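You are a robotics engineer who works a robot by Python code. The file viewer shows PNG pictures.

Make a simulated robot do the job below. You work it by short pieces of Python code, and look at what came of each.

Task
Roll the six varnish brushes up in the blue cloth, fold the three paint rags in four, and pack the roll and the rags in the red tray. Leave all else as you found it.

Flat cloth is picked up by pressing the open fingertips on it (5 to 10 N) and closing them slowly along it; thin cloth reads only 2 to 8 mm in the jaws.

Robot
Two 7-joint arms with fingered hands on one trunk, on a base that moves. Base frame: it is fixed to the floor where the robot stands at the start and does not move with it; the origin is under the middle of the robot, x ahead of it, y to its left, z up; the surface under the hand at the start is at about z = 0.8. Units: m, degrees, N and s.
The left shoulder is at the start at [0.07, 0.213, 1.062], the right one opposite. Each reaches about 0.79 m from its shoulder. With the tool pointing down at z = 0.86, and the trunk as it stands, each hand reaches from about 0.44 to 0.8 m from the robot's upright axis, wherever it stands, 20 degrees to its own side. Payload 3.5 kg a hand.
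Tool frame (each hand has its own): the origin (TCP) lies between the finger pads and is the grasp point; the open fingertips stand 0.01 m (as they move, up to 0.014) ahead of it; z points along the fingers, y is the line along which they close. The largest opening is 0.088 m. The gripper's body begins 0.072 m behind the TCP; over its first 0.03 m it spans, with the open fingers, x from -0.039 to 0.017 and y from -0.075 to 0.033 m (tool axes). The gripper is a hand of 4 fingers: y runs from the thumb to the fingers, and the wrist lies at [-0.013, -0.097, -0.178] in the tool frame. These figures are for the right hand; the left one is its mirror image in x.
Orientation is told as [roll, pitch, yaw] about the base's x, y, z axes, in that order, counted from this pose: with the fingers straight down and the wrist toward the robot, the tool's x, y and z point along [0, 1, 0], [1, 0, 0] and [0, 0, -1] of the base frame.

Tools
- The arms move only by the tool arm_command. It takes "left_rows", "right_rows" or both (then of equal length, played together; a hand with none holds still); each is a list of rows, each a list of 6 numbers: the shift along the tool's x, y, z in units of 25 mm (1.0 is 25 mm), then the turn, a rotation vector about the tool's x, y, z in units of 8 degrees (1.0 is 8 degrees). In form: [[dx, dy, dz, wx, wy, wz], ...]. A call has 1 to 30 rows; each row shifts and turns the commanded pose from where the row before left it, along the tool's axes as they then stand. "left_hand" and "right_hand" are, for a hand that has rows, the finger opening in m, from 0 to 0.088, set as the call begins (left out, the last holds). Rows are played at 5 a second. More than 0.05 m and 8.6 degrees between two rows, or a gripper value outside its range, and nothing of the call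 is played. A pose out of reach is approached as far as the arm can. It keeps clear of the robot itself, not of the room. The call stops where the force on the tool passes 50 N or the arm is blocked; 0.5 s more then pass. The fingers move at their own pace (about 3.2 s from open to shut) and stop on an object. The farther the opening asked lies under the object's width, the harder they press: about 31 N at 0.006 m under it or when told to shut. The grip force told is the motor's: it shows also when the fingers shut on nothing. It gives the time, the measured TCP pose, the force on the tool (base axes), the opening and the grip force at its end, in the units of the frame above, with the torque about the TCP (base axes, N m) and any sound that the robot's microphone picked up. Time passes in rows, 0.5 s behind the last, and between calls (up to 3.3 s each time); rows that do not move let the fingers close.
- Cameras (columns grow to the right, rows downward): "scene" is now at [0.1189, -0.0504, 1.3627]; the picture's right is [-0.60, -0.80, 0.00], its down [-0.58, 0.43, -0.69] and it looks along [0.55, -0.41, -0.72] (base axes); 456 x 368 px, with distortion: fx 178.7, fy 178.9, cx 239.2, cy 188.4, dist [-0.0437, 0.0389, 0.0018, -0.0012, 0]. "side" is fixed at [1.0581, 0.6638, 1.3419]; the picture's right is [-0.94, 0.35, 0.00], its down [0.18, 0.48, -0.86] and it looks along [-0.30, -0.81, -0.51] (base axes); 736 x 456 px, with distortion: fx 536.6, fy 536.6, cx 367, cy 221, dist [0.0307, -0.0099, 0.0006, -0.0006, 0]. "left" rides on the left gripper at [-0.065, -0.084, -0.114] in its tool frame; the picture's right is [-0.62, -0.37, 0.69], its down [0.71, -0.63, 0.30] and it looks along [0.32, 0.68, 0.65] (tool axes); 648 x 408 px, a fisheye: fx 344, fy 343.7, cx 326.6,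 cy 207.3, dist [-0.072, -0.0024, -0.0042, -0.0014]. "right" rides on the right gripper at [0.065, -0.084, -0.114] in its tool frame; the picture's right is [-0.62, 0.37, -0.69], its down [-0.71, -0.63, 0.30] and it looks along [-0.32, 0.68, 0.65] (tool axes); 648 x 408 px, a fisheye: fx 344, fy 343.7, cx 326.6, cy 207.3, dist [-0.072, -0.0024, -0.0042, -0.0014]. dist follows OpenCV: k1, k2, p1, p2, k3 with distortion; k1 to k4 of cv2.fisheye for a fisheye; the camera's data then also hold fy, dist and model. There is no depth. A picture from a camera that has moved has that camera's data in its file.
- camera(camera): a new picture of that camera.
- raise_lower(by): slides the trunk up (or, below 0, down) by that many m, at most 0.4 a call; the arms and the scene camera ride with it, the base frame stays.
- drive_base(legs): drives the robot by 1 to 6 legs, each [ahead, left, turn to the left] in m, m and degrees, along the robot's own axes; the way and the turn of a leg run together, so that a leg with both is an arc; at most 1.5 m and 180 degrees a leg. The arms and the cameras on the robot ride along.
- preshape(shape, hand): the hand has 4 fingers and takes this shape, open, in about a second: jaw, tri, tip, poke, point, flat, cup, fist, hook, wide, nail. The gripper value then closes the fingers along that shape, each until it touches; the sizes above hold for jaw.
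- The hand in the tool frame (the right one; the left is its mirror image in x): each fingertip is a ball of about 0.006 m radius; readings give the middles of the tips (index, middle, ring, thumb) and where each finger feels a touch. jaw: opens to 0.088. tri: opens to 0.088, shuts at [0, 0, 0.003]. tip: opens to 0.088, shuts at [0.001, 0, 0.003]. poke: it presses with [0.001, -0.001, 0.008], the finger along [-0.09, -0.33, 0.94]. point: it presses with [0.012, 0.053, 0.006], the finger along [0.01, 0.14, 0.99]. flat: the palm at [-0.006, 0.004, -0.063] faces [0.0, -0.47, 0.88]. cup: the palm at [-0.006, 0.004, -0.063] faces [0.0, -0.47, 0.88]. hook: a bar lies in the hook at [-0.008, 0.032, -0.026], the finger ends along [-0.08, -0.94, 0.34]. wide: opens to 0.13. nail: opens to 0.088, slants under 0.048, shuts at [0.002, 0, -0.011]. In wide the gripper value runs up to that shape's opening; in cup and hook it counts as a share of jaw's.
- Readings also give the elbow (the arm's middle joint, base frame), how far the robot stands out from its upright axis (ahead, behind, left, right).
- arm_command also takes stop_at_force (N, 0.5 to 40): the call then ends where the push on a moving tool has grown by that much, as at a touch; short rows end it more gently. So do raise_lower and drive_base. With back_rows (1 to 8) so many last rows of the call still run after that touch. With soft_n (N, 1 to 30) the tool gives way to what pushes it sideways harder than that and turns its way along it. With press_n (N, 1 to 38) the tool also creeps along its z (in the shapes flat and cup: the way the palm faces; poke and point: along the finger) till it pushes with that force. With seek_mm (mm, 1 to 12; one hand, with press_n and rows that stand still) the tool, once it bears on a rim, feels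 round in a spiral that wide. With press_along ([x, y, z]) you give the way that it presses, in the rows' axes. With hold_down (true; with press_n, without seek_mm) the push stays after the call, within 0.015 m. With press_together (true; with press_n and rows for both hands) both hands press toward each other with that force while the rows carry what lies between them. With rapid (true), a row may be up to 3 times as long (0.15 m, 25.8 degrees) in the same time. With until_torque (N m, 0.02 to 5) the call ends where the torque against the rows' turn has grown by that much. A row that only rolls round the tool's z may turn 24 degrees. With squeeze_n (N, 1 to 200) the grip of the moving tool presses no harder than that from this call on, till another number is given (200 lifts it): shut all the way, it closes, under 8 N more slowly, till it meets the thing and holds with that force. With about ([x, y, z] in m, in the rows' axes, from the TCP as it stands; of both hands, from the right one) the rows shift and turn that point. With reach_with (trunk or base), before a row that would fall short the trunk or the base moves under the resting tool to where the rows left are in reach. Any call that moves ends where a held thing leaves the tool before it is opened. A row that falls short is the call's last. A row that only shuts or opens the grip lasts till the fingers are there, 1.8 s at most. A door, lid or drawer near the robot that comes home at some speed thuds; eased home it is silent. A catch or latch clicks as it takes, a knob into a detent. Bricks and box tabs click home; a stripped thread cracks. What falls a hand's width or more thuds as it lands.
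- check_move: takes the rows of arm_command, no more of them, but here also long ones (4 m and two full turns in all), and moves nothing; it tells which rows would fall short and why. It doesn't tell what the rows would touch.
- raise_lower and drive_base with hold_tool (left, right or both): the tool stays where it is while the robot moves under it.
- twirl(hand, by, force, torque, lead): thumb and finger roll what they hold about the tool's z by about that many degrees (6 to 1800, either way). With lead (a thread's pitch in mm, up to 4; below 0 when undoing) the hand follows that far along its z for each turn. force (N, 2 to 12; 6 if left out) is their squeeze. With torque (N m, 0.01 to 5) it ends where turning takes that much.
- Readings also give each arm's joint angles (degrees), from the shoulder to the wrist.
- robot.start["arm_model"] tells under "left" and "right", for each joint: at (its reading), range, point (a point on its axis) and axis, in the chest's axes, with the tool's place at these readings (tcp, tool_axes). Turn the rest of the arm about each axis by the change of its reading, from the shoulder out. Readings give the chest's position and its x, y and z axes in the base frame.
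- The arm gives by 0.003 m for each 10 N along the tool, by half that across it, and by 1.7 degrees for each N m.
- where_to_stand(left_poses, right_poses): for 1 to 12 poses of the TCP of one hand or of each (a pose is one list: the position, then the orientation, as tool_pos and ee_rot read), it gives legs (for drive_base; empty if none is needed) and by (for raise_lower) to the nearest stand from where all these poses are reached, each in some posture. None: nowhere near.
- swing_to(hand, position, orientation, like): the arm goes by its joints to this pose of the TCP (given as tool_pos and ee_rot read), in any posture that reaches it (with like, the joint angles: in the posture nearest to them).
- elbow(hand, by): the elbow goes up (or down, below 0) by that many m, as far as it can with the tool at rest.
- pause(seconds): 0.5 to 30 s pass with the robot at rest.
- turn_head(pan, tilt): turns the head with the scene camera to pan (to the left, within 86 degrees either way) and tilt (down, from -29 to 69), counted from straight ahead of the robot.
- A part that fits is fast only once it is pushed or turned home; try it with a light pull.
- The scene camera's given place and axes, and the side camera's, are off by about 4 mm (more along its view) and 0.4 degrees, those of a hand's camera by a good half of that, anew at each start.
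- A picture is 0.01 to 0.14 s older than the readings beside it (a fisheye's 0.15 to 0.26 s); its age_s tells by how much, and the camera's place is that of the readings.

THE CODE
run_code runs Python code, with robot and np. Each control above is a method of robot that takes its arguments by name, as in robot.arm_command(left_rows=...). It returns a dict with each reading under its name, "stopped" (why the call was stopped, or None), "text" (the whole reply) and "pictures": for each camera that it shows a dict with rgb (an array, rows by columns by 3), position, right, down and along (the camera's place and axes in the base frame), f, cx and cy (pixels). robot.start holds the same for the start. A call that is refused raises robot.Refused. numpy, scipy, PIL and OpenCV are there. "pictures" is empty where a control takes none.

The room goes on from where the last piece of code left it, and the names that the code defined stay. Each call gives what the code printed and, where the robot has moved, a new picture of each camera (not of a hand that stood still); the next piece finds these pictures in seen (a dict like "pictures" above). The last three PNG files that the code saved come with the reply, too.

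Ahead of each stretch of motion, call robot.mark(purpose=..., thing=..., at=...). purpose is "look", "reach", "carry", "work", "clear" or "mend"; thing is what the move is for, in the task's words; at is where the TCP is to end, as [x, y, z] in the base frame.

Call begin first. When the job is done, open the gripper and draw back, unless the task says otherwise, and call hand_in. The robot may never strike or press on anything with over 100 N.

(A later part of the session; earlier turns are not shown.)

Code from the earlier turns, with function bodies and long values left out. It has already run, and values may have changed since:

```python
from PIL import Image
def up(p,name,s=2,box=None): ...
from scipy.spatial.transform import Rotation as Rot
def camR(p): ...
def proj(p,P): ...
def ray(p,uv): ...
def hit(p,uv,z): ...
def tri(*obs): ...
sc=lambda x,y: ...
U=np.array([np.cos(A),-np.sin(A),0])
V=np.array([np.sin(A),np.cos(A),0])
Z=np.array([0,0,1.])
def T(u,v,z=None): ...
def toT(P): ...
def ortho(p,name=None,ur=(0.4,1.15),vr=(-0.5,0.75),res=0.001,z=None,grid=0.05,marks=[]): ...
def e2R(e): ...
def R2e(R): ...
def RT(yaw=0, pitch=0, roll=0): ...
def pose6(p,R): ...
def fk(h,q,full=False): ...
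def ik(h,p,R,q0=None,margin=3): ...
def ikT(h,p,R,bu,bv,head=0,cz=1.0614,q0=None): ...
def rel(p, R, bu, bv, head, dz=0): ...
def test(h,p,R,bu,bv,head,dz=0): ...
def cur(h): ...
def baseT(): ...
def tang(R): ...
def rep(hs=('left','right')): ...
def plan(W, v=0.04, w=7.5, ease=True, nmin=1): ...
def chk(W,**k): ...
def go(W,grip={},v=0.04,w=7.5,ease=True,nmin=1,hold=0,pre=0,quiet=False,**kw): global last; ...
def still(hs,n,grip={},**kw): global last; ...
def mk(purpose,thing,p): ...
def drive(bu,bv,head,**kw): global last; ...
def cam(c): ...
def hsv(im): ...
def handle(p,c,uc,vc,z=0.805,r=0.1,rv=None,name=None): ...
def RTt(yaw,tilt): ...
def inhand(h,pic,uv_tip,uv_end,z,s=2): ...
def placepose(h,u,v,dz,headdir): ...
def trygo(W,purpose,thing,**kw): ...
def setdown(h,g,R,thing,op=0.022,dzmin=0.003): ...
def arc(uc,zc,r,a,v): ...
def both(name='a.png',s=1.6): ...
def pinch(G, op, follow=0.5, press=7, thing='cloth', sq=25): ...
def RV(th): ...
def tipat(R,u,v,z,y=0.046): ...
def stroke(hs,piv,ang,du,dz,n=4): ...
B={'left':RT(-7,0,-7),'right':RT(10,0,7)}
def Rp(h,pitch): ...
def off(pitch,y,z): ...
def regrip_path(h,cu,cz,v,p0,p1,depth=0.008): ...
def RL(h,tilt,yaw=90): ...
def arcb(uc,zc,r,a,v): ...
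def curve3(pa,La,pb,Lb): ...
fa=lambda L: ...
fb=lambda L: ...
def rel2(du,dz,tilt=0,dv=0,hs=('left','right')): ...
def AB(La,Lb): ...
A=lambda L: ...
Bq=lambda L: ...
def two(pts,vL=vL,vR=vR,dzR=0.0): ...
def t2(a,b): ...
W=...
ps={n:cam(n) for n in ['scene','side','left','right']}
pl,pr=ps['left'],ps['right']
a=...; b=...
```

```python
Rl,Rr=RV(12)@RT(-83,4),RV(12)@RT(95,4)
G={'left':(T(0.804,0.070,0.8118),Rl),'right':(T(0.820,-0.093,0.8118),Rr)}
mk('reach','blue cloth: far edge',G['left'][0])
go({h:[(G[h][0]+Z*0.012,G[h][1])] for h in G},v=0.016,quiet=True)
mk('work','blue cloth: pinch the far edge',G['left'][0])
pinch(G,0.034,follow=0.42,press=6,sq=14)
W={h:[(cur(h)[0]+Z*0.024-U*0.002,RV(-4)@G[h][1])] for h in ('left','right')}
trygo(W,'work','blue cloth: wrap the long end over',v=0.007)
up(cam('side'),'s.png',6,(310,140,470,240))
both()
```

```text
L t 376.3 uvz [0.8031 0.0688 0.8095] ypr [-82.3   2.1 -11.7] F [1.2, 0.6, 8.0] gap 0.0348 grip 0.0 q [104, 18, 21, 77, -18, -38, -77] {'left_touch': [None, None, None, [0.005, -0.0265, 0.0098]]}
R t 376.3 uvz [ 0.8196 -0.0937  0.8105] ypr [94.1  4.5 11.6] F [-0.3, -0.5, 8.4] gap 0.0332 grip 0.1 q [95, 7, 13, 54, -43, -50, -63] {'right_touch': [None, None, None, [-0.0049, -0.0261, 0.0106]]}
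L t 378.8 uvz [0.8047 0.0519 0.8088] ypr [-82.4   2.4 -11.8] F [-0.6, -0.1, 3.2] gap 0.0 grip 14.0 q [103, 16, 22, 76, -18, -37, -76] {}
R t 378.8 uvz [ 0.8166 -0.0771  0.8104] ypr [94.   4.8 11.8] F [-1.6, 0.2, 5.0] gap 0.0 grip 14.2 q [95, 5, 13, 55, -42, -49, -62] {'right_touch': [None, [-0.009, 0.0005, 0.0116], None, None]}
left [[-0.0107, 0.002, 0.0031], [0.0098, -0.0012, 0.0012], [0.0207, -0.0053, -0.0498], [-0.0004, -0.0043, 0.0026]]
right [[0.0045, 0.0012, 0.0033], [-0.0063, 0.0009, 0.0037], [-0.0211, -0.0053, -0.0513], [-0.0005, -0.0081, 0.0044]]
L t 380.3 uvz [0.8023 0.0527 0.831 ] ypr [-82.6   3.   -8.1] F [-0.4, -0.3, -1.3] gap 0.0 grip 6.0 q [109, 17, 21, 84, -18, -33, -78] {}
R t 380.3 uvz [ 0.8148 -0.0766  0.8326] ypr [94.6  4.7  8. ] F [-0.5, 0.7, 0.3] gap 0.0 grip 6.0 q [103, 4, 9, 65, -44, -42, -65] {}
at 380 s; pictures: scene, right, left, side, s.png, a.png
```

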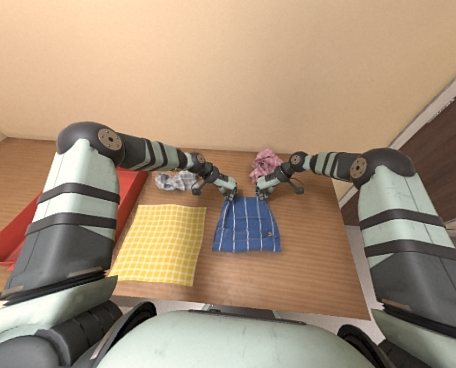

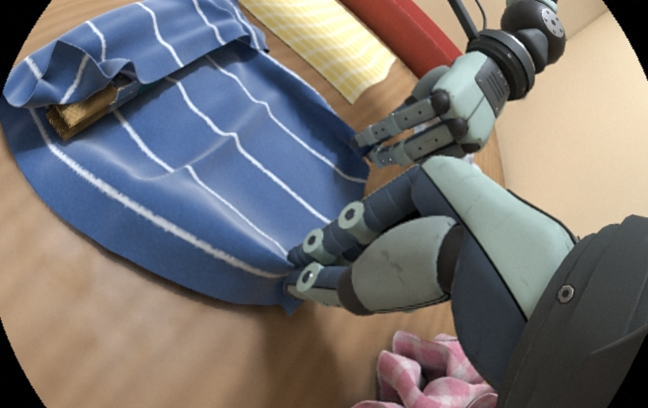

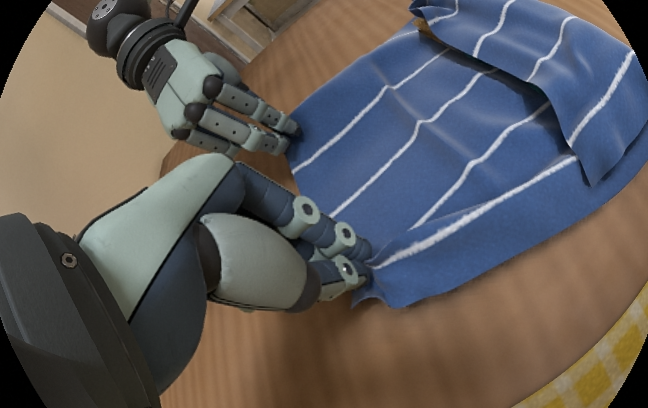

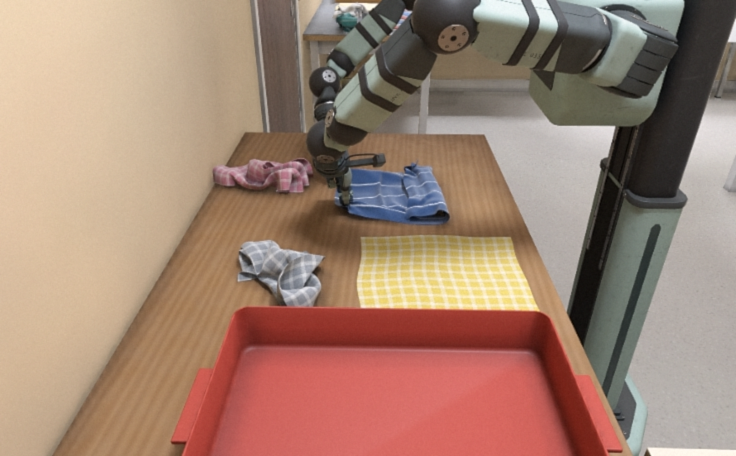

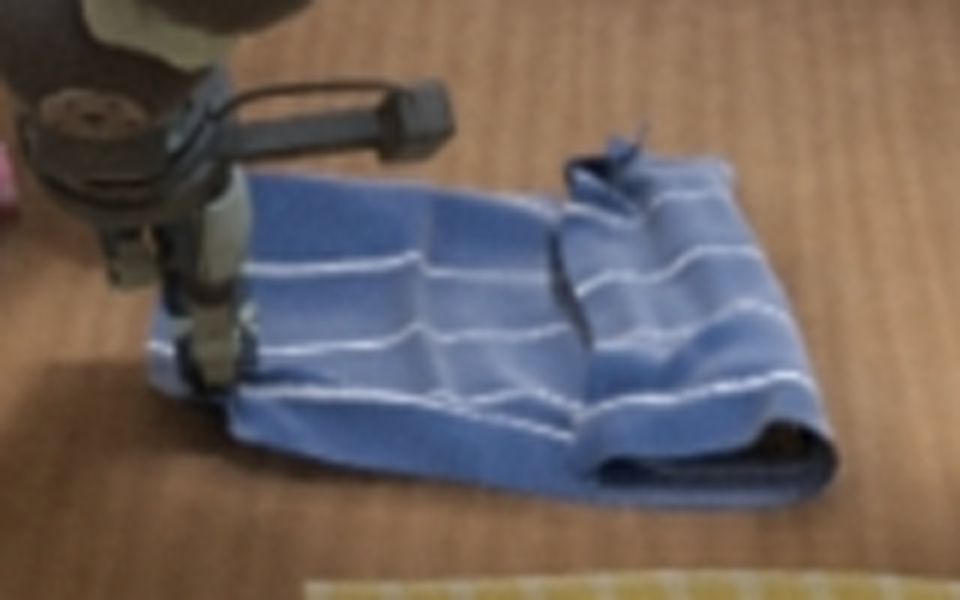

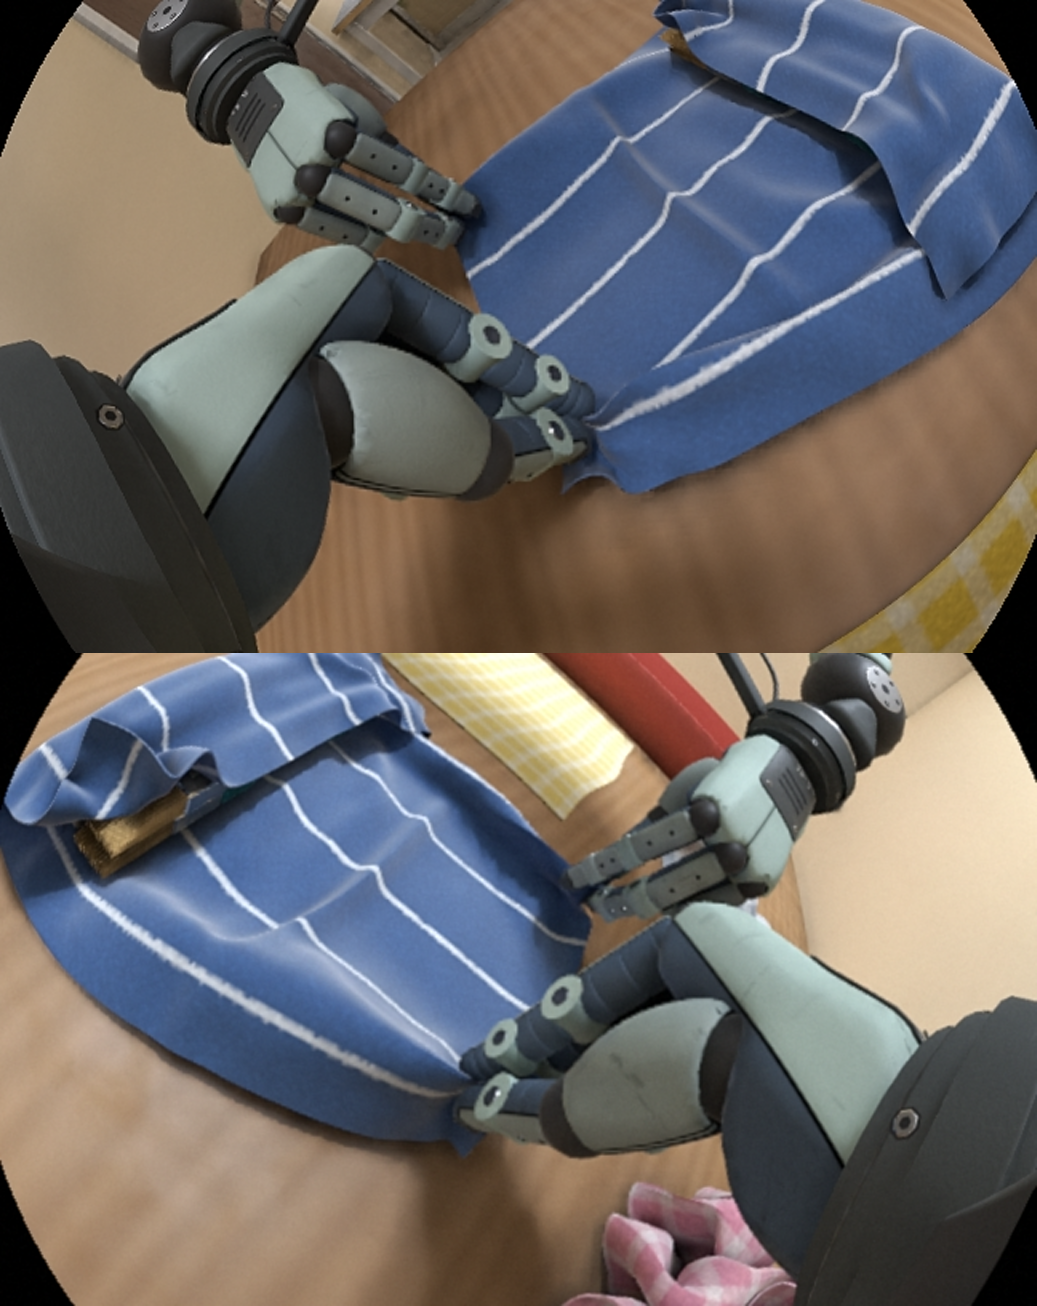

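```python
def tl(pts,vl,vr):
    return {'left':[(T(u-0.006,a,z),RV(t)@RT(-84,3)) for (u,z,t),a in zip(pts,vl)],'right':[(T(u+0.006,b,z),RV(t)@RT(95,3)) for (u,z,t),b in zip(pts,vr)]}
W=tl([(0.79,0.862,0),(0.755,0.897,-10)],[0.053,0.052],[-0.081,-0.085])
if trygo(W,'work','blue cloth: wrap the long end over',v=0.012):
    b=baseT();drive(b[0]-0.135,b[1]-0.011,b[2],stop_at_force=8)
    rep()
up(cam('side'),'s.png',6,(370,120,510,240))
both()
for t in (-35,-45,-55,-65):
    print(t);chk(tl([(0.59,0.868,t*0.7),(0.565,0.85,t)],[0.04,0.038],[-0.099,-0.101]))
```

```text
L t 382.8 uvz [0.7491 0.0514 0.897 ] ypr [-84.5   3.7  10. ] F [-0.8, -0.3, -0.6] gap 0.0 grip 6.1 q [131, 19, 14, 117, -17, -6, -91] {}
R t 382.8 uvz [ 0.7608 -0.0851  0.8964] ypr [95.4  2.3 -9.7] F [-0.1, 0.3, -0.1] gap 0.0 grip 6.4 q [129, -2, -1, 106, -44, -13, -84] {}
base [ 0.163  -0.0312 -0.4   ] None chest z 1.1486
L t 386.3 uvz [0.6133 0.041  0.8968] ypr [-84.4   3.7  10. ] F [-0.7, -0.6, -0.4] gap 0.0 grip 5.8 q [131, 19, 15, 117, -17, -6, -91] {}
R t 386.3 uvz [ 0.6249 -0.0954  0.8959] ypr [95.5  2.3 -9.7] F [-0.4, 0.4, -0.3] gap 0.0 grip 6.2 q [129, -2, -1, 106, -44, -13, -84] {}
-35
4 rows: every row is in reach
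left fingertips at the last pose, as now bent (base frame): [[0.527, -0.172, 0.842], [0.541, -0.17, 0.853], [0.523, -0.156, 0.906], [0.536, -0.166, 0.847]]
right fingertips at the last pose, as now bent (base frame): [[0.491, -0.302, 0.844], [0.503, -0.305, 0.851], [0.48, -0.303, 0.907], [0.494, -0.313, 0.847]]
-45
5 rows: every row is in reach
left fingertips at the last pose, as now bent (base frame): [[0.529, -0.173, 0.841], [0.541, -0.17, 0.854], [0.514, -0.153, 0.903], [0.536, -0.166, 0.847]]
right fingertips at the last pose, as now bent (base frame): [[0.492, -0.302, 0.843], [0.502, -0.305, 0.852], [0.471, -0.3, 0.904], [0.495, -0.313, 0.848]]
-55
7 rows: left hand would fall short: row 7 (row 7: joint 5, 7 at its end (1 is at the shoulder); short by 0.01 m and 5.0 degrees; another posture of the arm reaches the last pose; with reach_with the robot looks for a place from which the rows are in reach)
left fingertips at the last pose, as now bent (base frame): [[0.53, -0.173, 0.841], [0.54, -0.17, 0.855], [0.506, -0.15, 0.898], [0.537, -0.167, 0.847]]
right fingertips at the last pose, as now bent (base frame): [[0.493, -0.303, 0.843], [0.502, -0.305, 0.854], [0.462, -0.297, 0.899], [0.495, -0.314, 0.848]]
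-65
8 rows: left hand would fall short: row 7, 8 (row 7: joint 5, 7 at its end (1 is at the shoulder); short by 0.01 m and 6.0 degrees; another posture of the arm reaches the last pose; with reach_with the robot looks for a place from which the rows are in reach)
right hand would fall short: row 7, 8 (row 7: joint 5, 7 at its end (1 is at the shoulder); short by 0.004 m and 2.0 degrees; another posture of the arm reaches the last pose; with reach_with the robot looks for a place from which the rows are in reach)
left fingertips at the last pose, as now bent (base frame): [[0.532, -0.174, 0.841], [0.539, -0.17, 0.856], [0.499, -0.147, 0.891], [0.537, -0.167, 0.847]]
right fingertips at the last pose, as now bent (base frame): [[0.495, -0.303, 0.842], [0.501, -0.305, 0.855], [0.455, -0.294, 0.893], [0.496, -0.314, 0.849]]
at 386 s; pictures: scene, right, left, side, s.png, a.png
```

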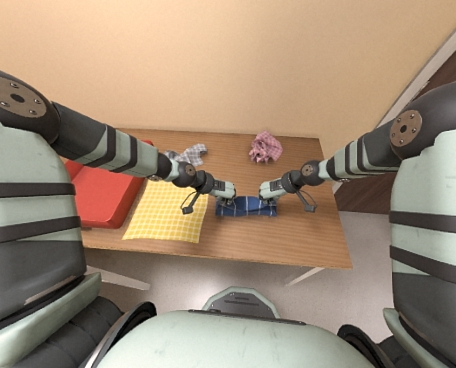

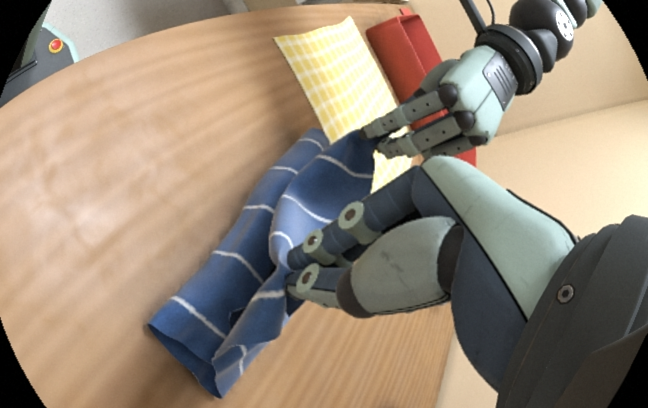

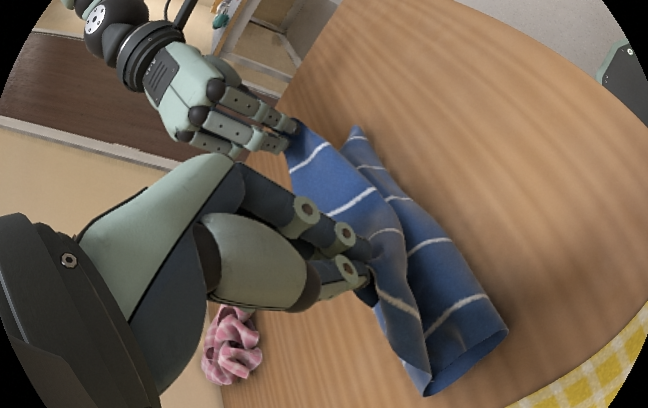

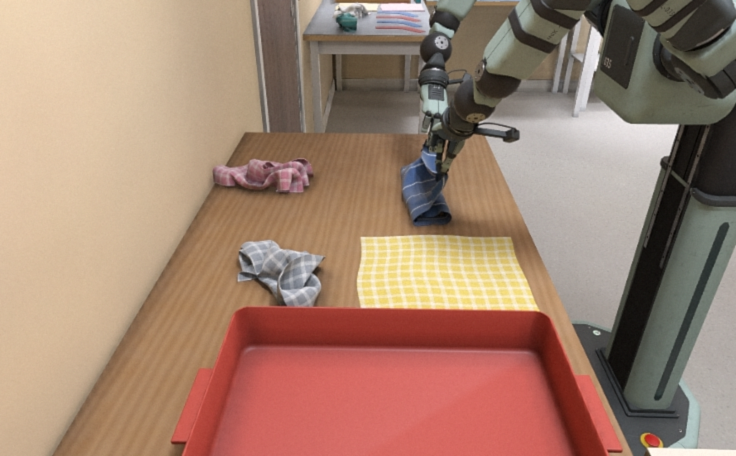

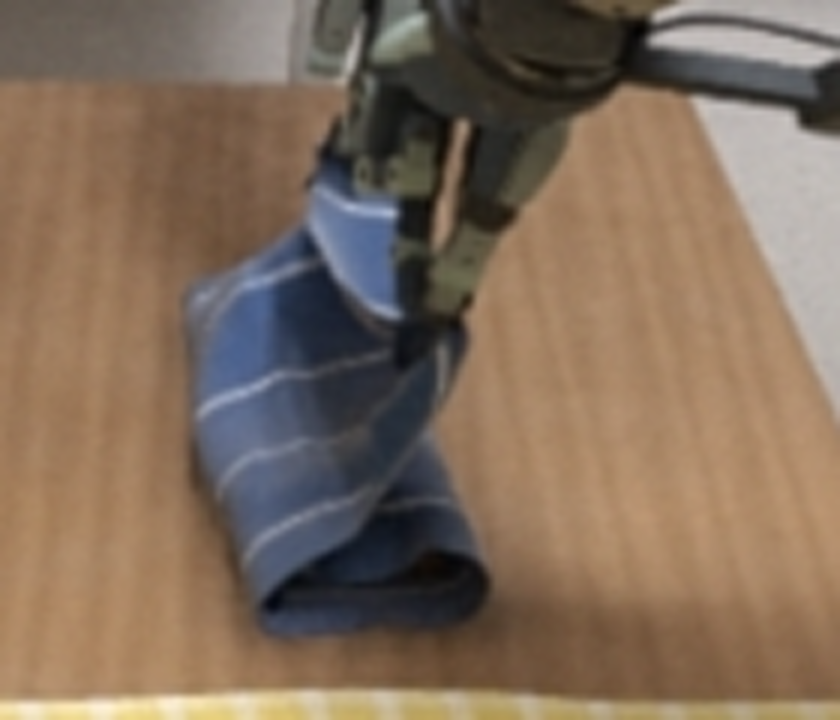

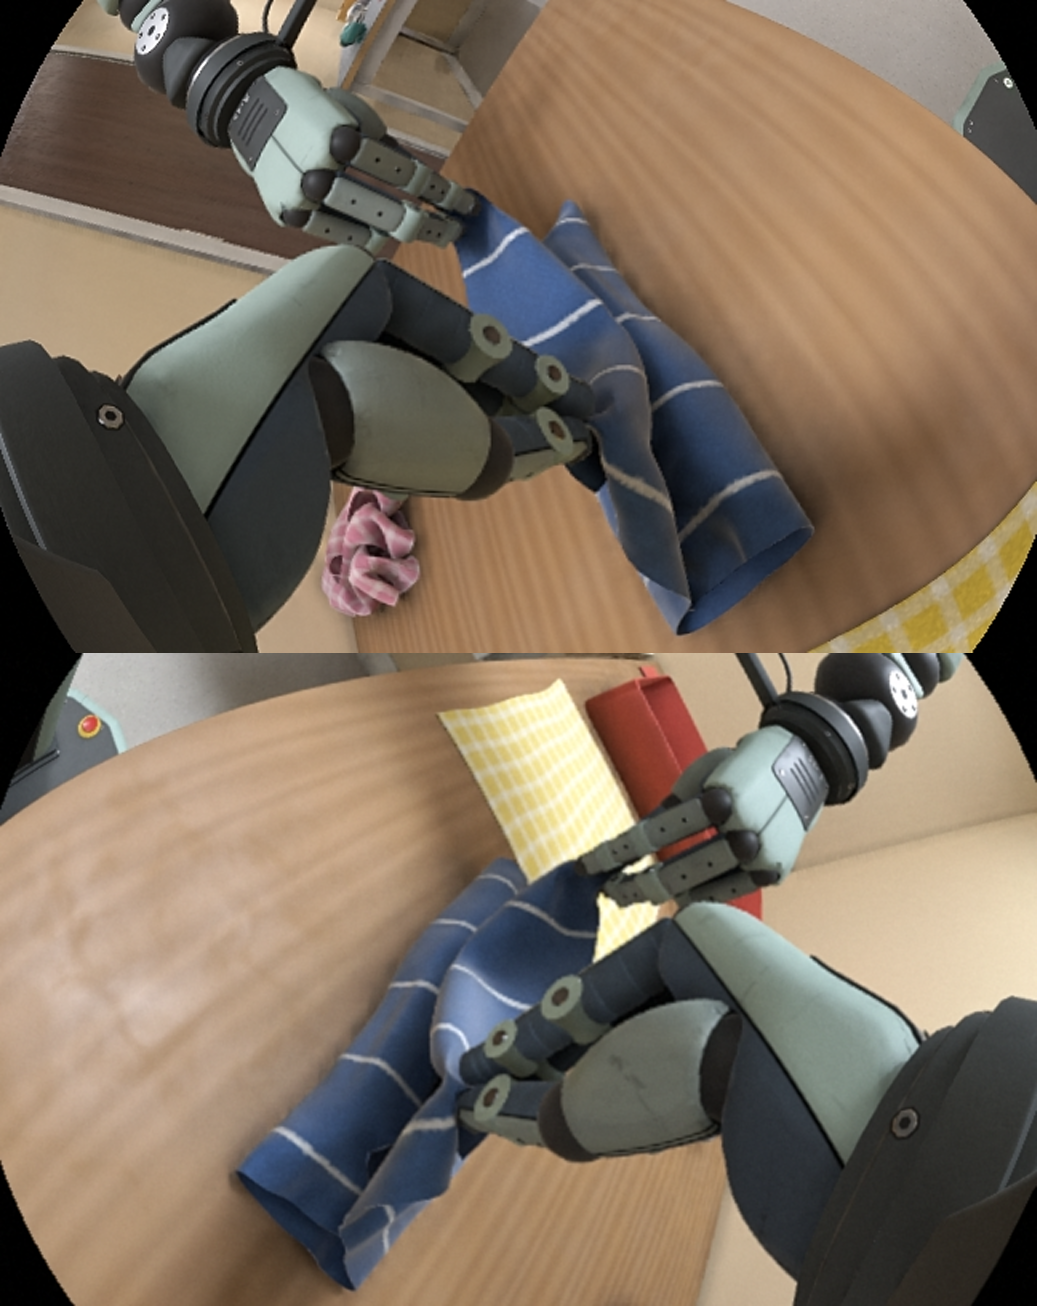

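```python
W=tl([(0.59,0.872,-32),(0.567,0.852,-48)],[0.041,0.040],[-0.100,-0.103])
trygo(W,'work','blue cloth: wrap the long end over',v=0.009,w=6)
ps={n:cam(n) for n in ['scene','side','left','right']}
up(ps['side'],'s.png',6,(370,120,510,240))
both()
```

```text
L t 388.4 uvz [0.5606 0.0394 0.8517] ypr [-87.9   6.4  48. ] F [-1.8, -1.2, 0.3] gap 0.0 grip 6.4 q [99, 33, 14, 137, -58, 38, -173] {}
R t 388.4 uvz [ 0.5727 -0.1036  0.8521] ypr [ 95.6  -1.6 -47.8] F [-0.3, 0.9, -1.1] gap 0.0 grip 7.0 q [112, 7, -1, 133, -62, 39, -154] {}
at 388 s; pictures: scene, right, left, side, s.png, a.png
```

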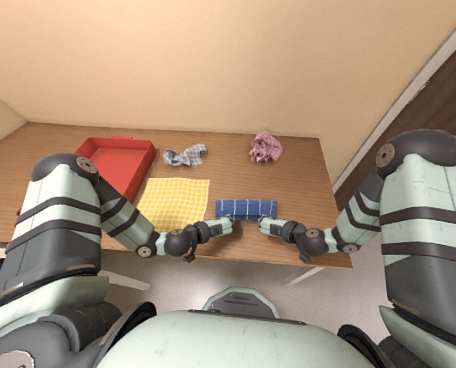

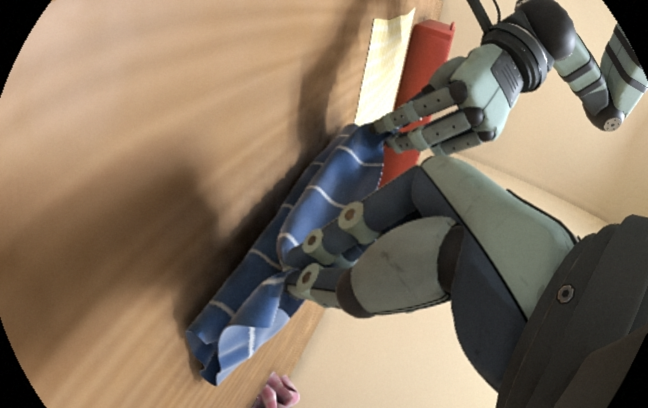

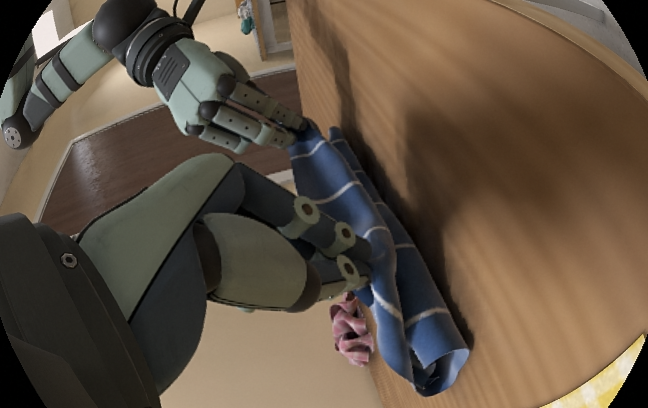

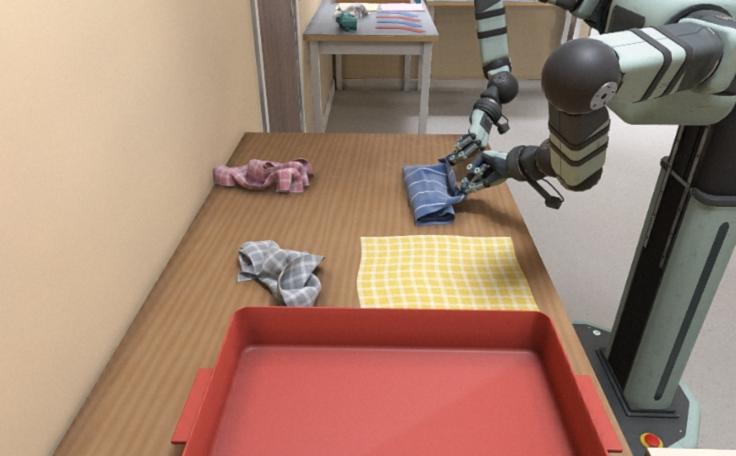

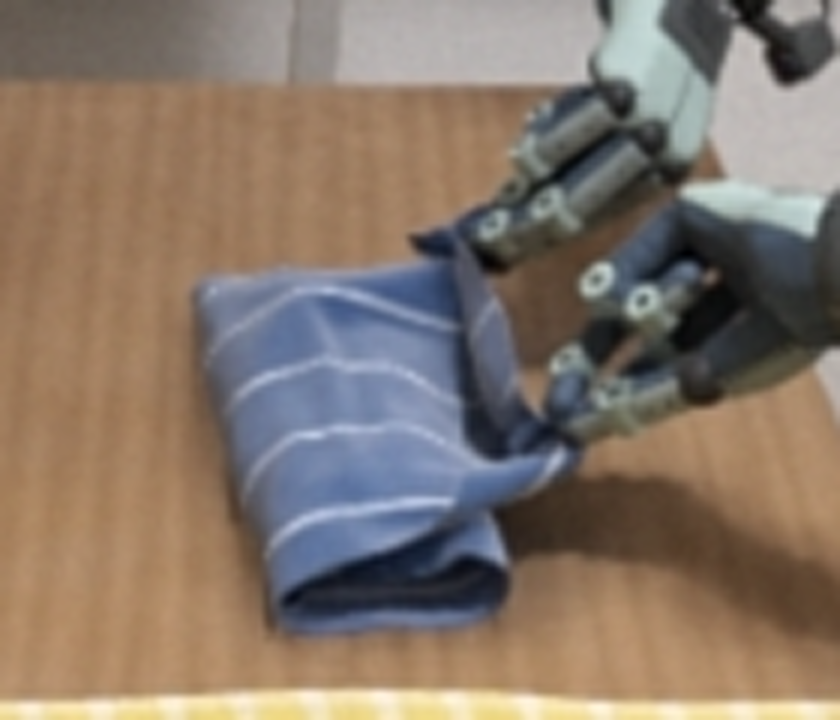

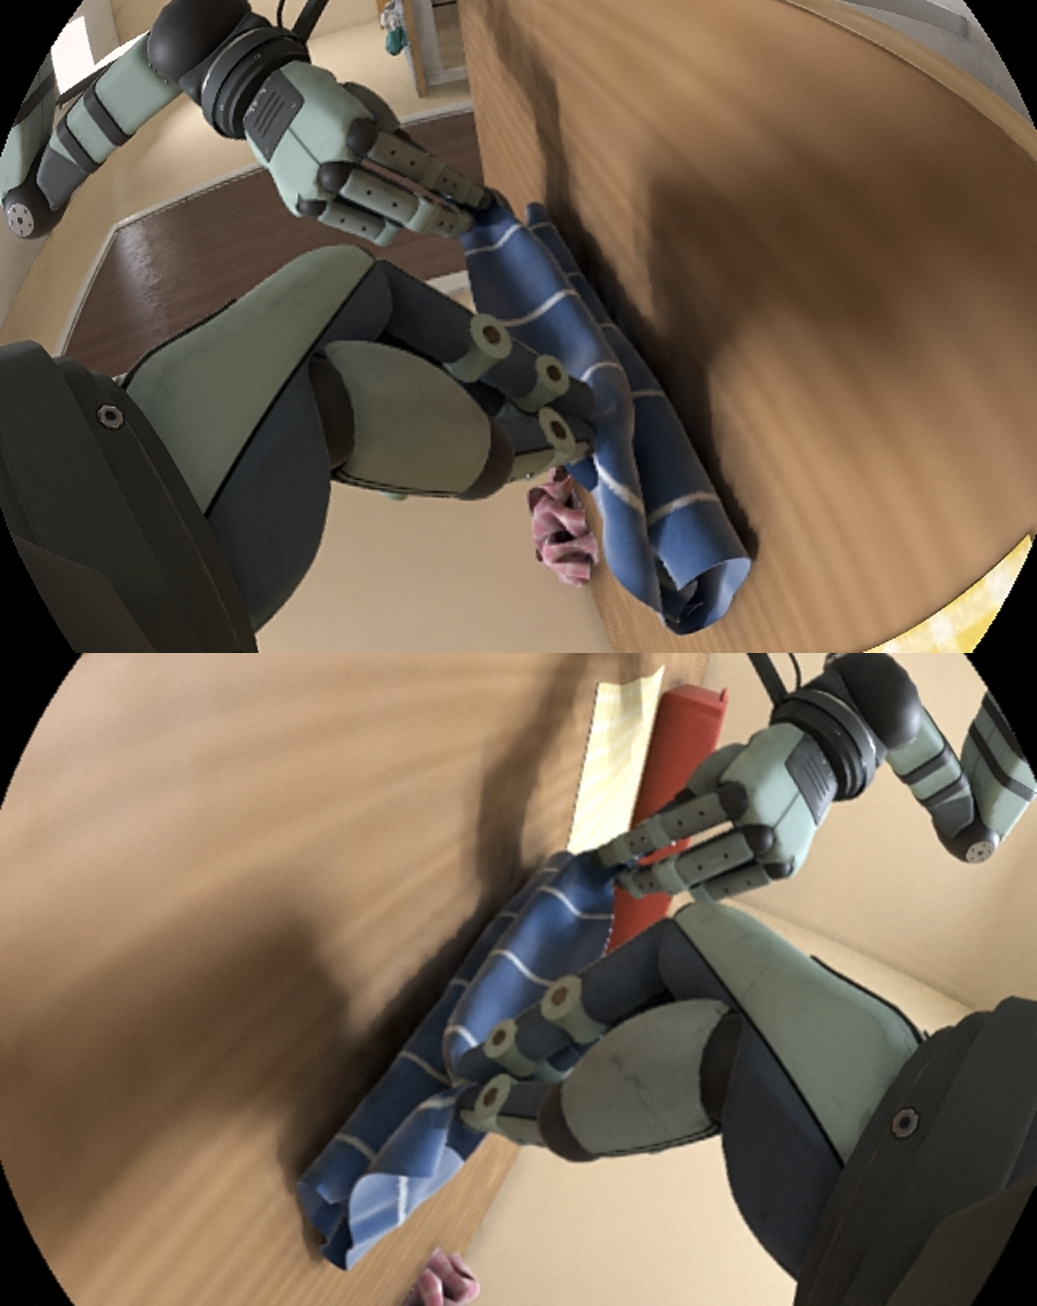

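```python
W=rel2(-0.010,-0.003,0,0.001)
trygo(W,'work','blue cloth: wrap the long end over',v=0.004)
up(cam('side'),'s0.png',6,(370,120,510,240))
W={}
for h,s in (('left',1),('right',-1)):
    p,R=cur(h)
    W[h]=[(p-U*0.006+V*s*0.016-Z*0.002,RV(3)@R),(p-U*0.022+Z*0.012+V*s*0.022,RV(12)@R),(p-U*0.024+Z*0.04+V*s*0.024,RV(28)@R)]
trygo(W,'clear','blue cloth: far edge',grip={'left':0.034,'right':0.034},v=[0.0028,0.01,0.016],ease=False)
up(cam('side'),'s.png',6,(370,120,510,240))
both()
```

```text
L t 390.1 uvz [0.5525 0.041  0.8493] ypr [-88.2   6.5  47.8] F [-1.6, -1.0, 0.4] gap 0.0 grip 5.8 q [99, 12, -3, 137, -84, 40, -174] {}
R t 390.1 uvz [ 0.5643 -0.1046  0.8489] ypr [ 95.7  -1.6 -47.8] F [-0.4, 0.6, -0.9] gap 0.0 grip 5.9 q [110, 8, -1, 134, -64, 39, -158] {}
L t 392.7 uvz [0.5256 0.0653 0.889 ] ypr [-85.5   4.5  20.1] F [-1.3, -0.9, -0.4] gap 0.0328 grip 0.1 q [132, 6, -10, 141, -50, 17, -114] {}
R t 392.7 uvz [ 0.5387 -0.1296  0.8893] ypr [ 95.6   1.2 -19.8] F [-0.8, 0.6, -0.9] gap 0.0344 grip 0.0 q [134, -1, -10, 134, -49, 8, -111] {}
at 393 s; pictures: scene, right, left, side, s0.png, s.png, a.png
```

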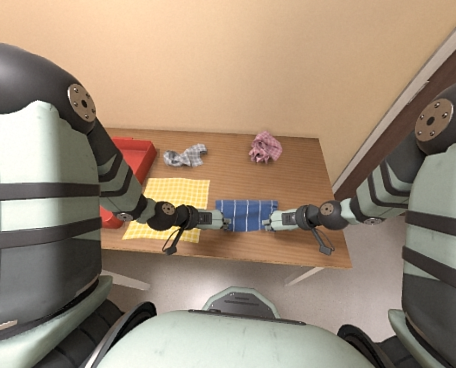

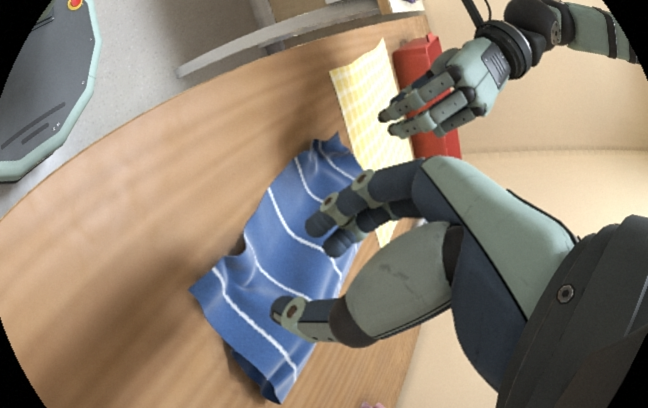

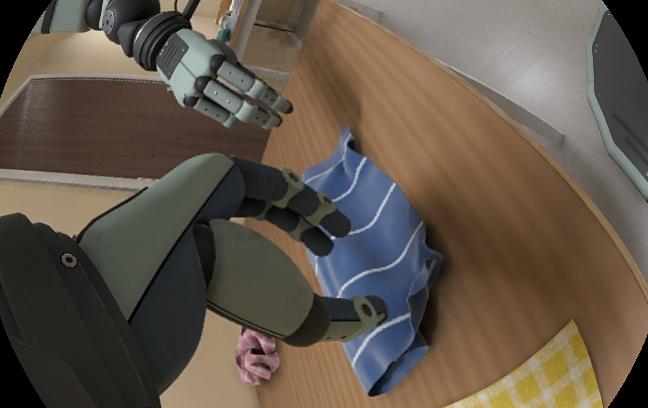

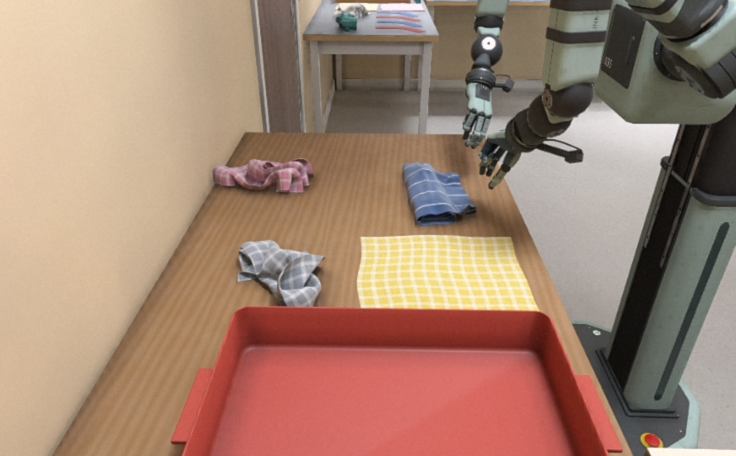

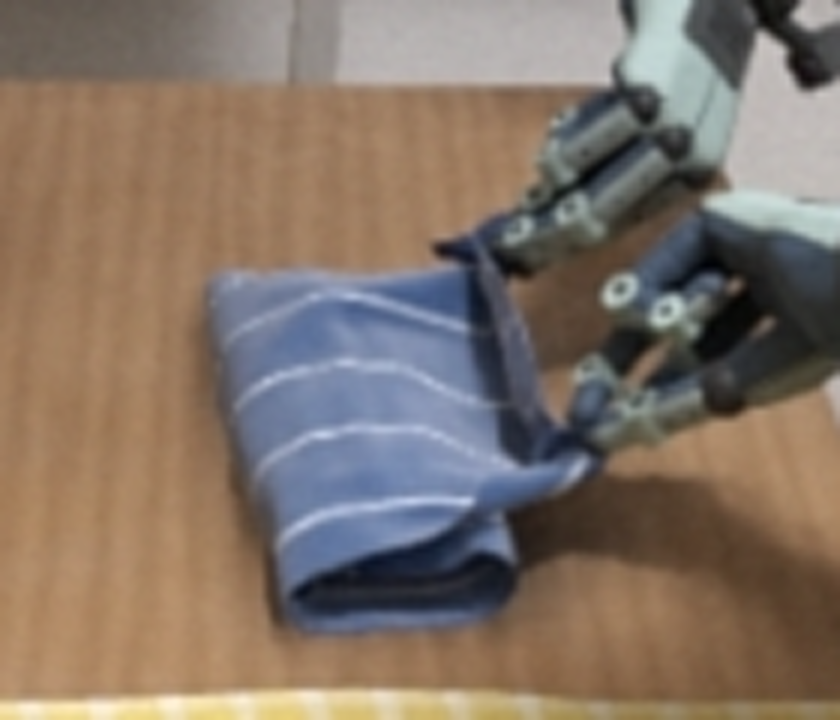

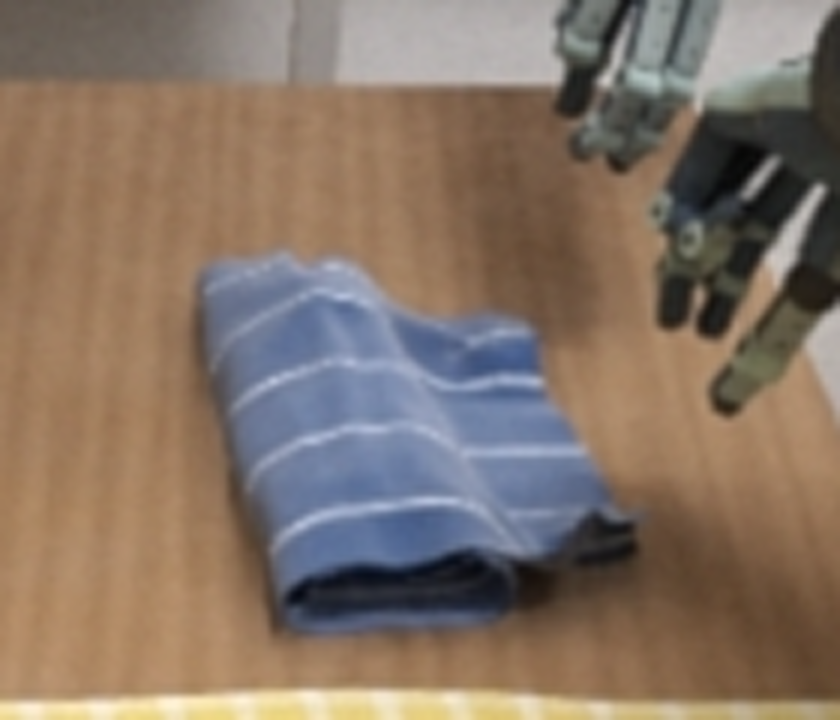

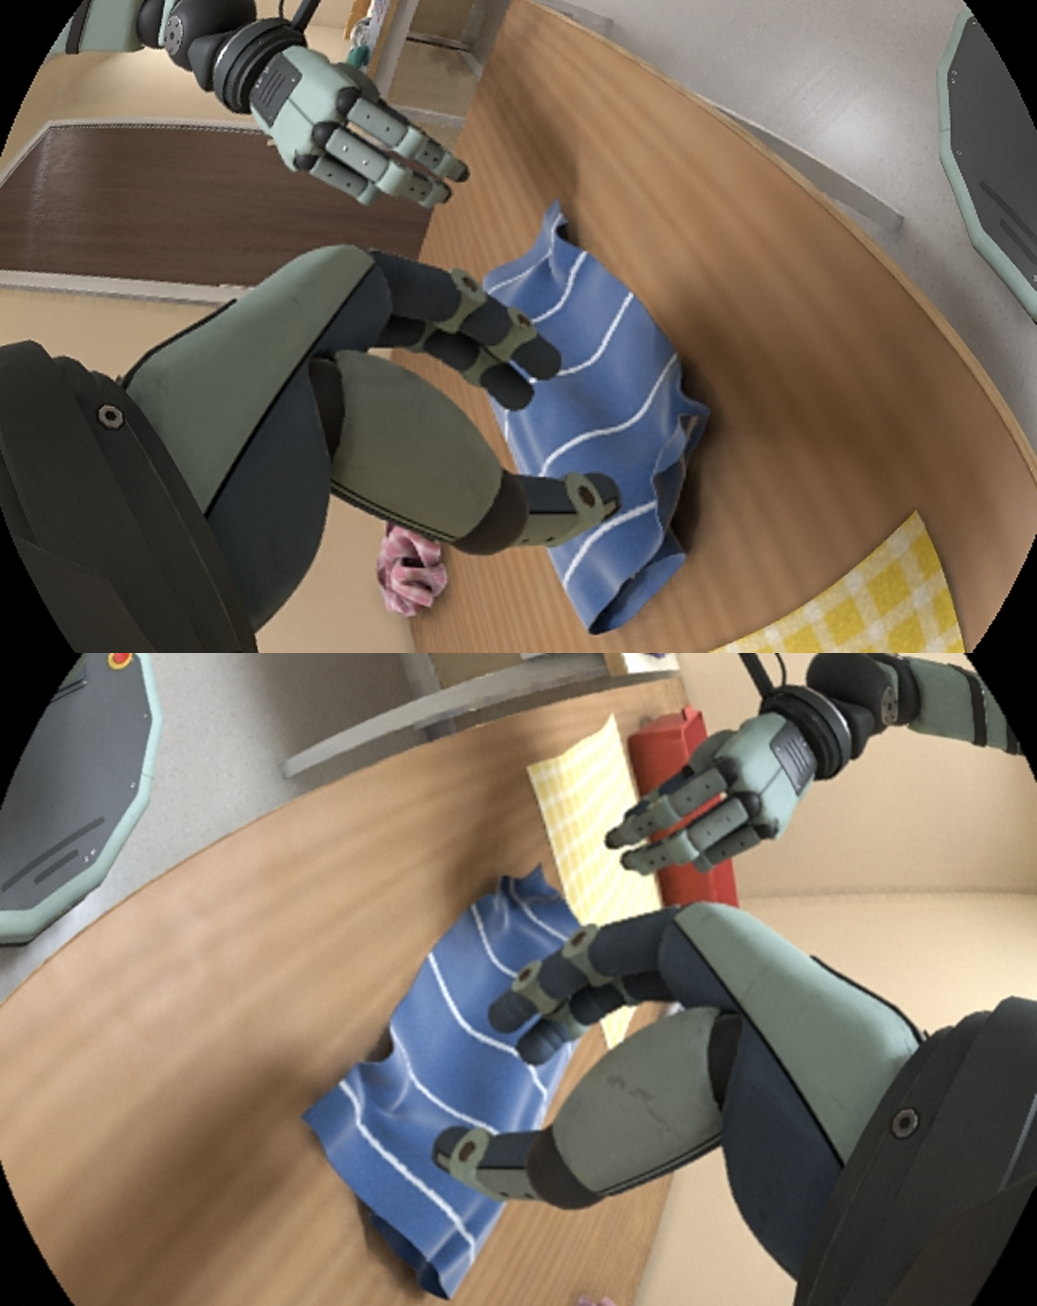

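```python
ps={n:cam(n) for n in ['scene','side','left','right']}
a=ortho(ps['scene'],None,ur=(0.5,0.74),vr=(-0.2,0.16),res=0.0006,z=0.815,grid=0.02)
b=ortho(ps['side'],None,ur=(0.5,0.74),vr=(-0.2,0.16),res=0.0006,z=0.815,grid=0.02)
Image.fromarray(np.hstack([a,b])).save('o.png')
pl,pr=ps['left'],ps['right']
a,b=AB([(676,357),(645,410),(615,430),(575,442),(550,455),(542,475)],[(431,956),(445,995),(470,1030),(500,1048),(530,1072),(546,1095)]);print(curve3(pl,a,pr,b))
for h in B: print(h,np.round(Rot.from_matrix(RT(0).T@B[h]).as_euler('xyz',degrees=True),1))
```

```text
[[ 0.5585 -0.0057  0.7764  0.0014]
 [ 0.5953 -0.0026  0.7737  0.0001]
 [ 0.6148 -0.0044  0.7818  0.    ]
 [ 0.6289 -0.0068  0.8007  0.0002]
 [ 0.6411 -0.0071  0.8104  0.0005]
 [ 0.6554 -0.0026  0.811   0.0002]]
left [ 0. -7.  7.]
right [  0.   7. -10.]
at 393 s; pictures: o.png
```

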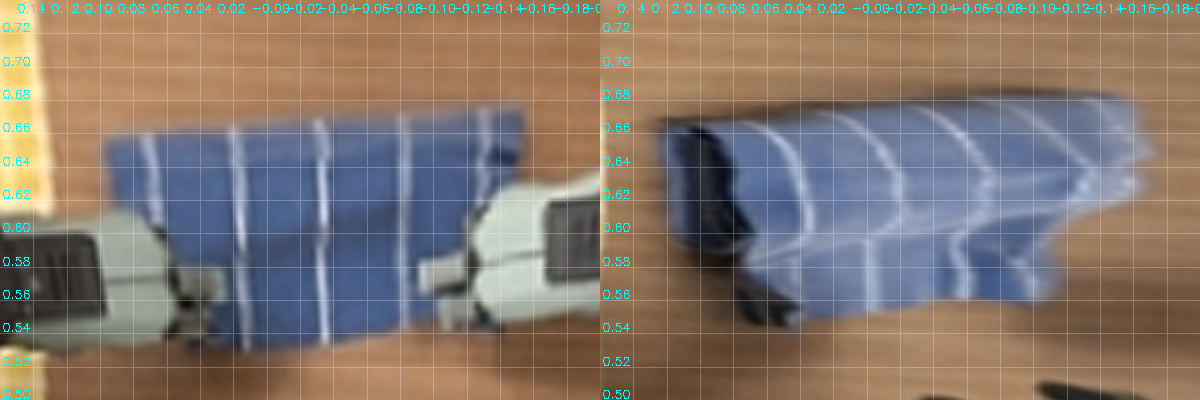

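```python
def Rroll(h,yaw=4,pitch=0): return Rot.from_euler('z',yaw,degrees=True).as_matrix()@RV(-pitch)@B[h]
mk('reach','blue roll',T(0.63,0.036,0.86))
last=robot.preshape(shape='jaw',hand='right');last=robot.preshape(shape='jaw',hand='left')
W={'left':[(T(0.58,0.06,0.89),RV(-8)@RT(-48)),(T(0.629,0.037,0.862),Rroll('left'))],'right':[(T(0.59,-0.11,0.89),RV(-8)@RT(55)),(T(0.640,-0.086,0.862),Rroll('right'))]}
trygo(W,'reach','blue roll',v=0.02)
both()
up(cam('side'),'s.png',6,(370,120,510,240))
```

```text
L t 397.9 uvz [0.6299 0.0366 0.8623] ypr [-2.6 -0.2 -7. ] F [-0.6, -0.2, -0.6] gap 0.079 grip 0.0 q [132, -10, 17, 122, 11, 28, 18] {}
R t 397.9 uvz [ 0.6401 -0.086   0.8617] ypr [13.7  0.2  6.7] F [-0.7, 0.7, 0.5] gap 0.0796 grip 0.0 q [131, -10, 16, 118, 2, 25, 4] {}
at 399 s; pictures: scene, right, left, side, a.png, s.png
```

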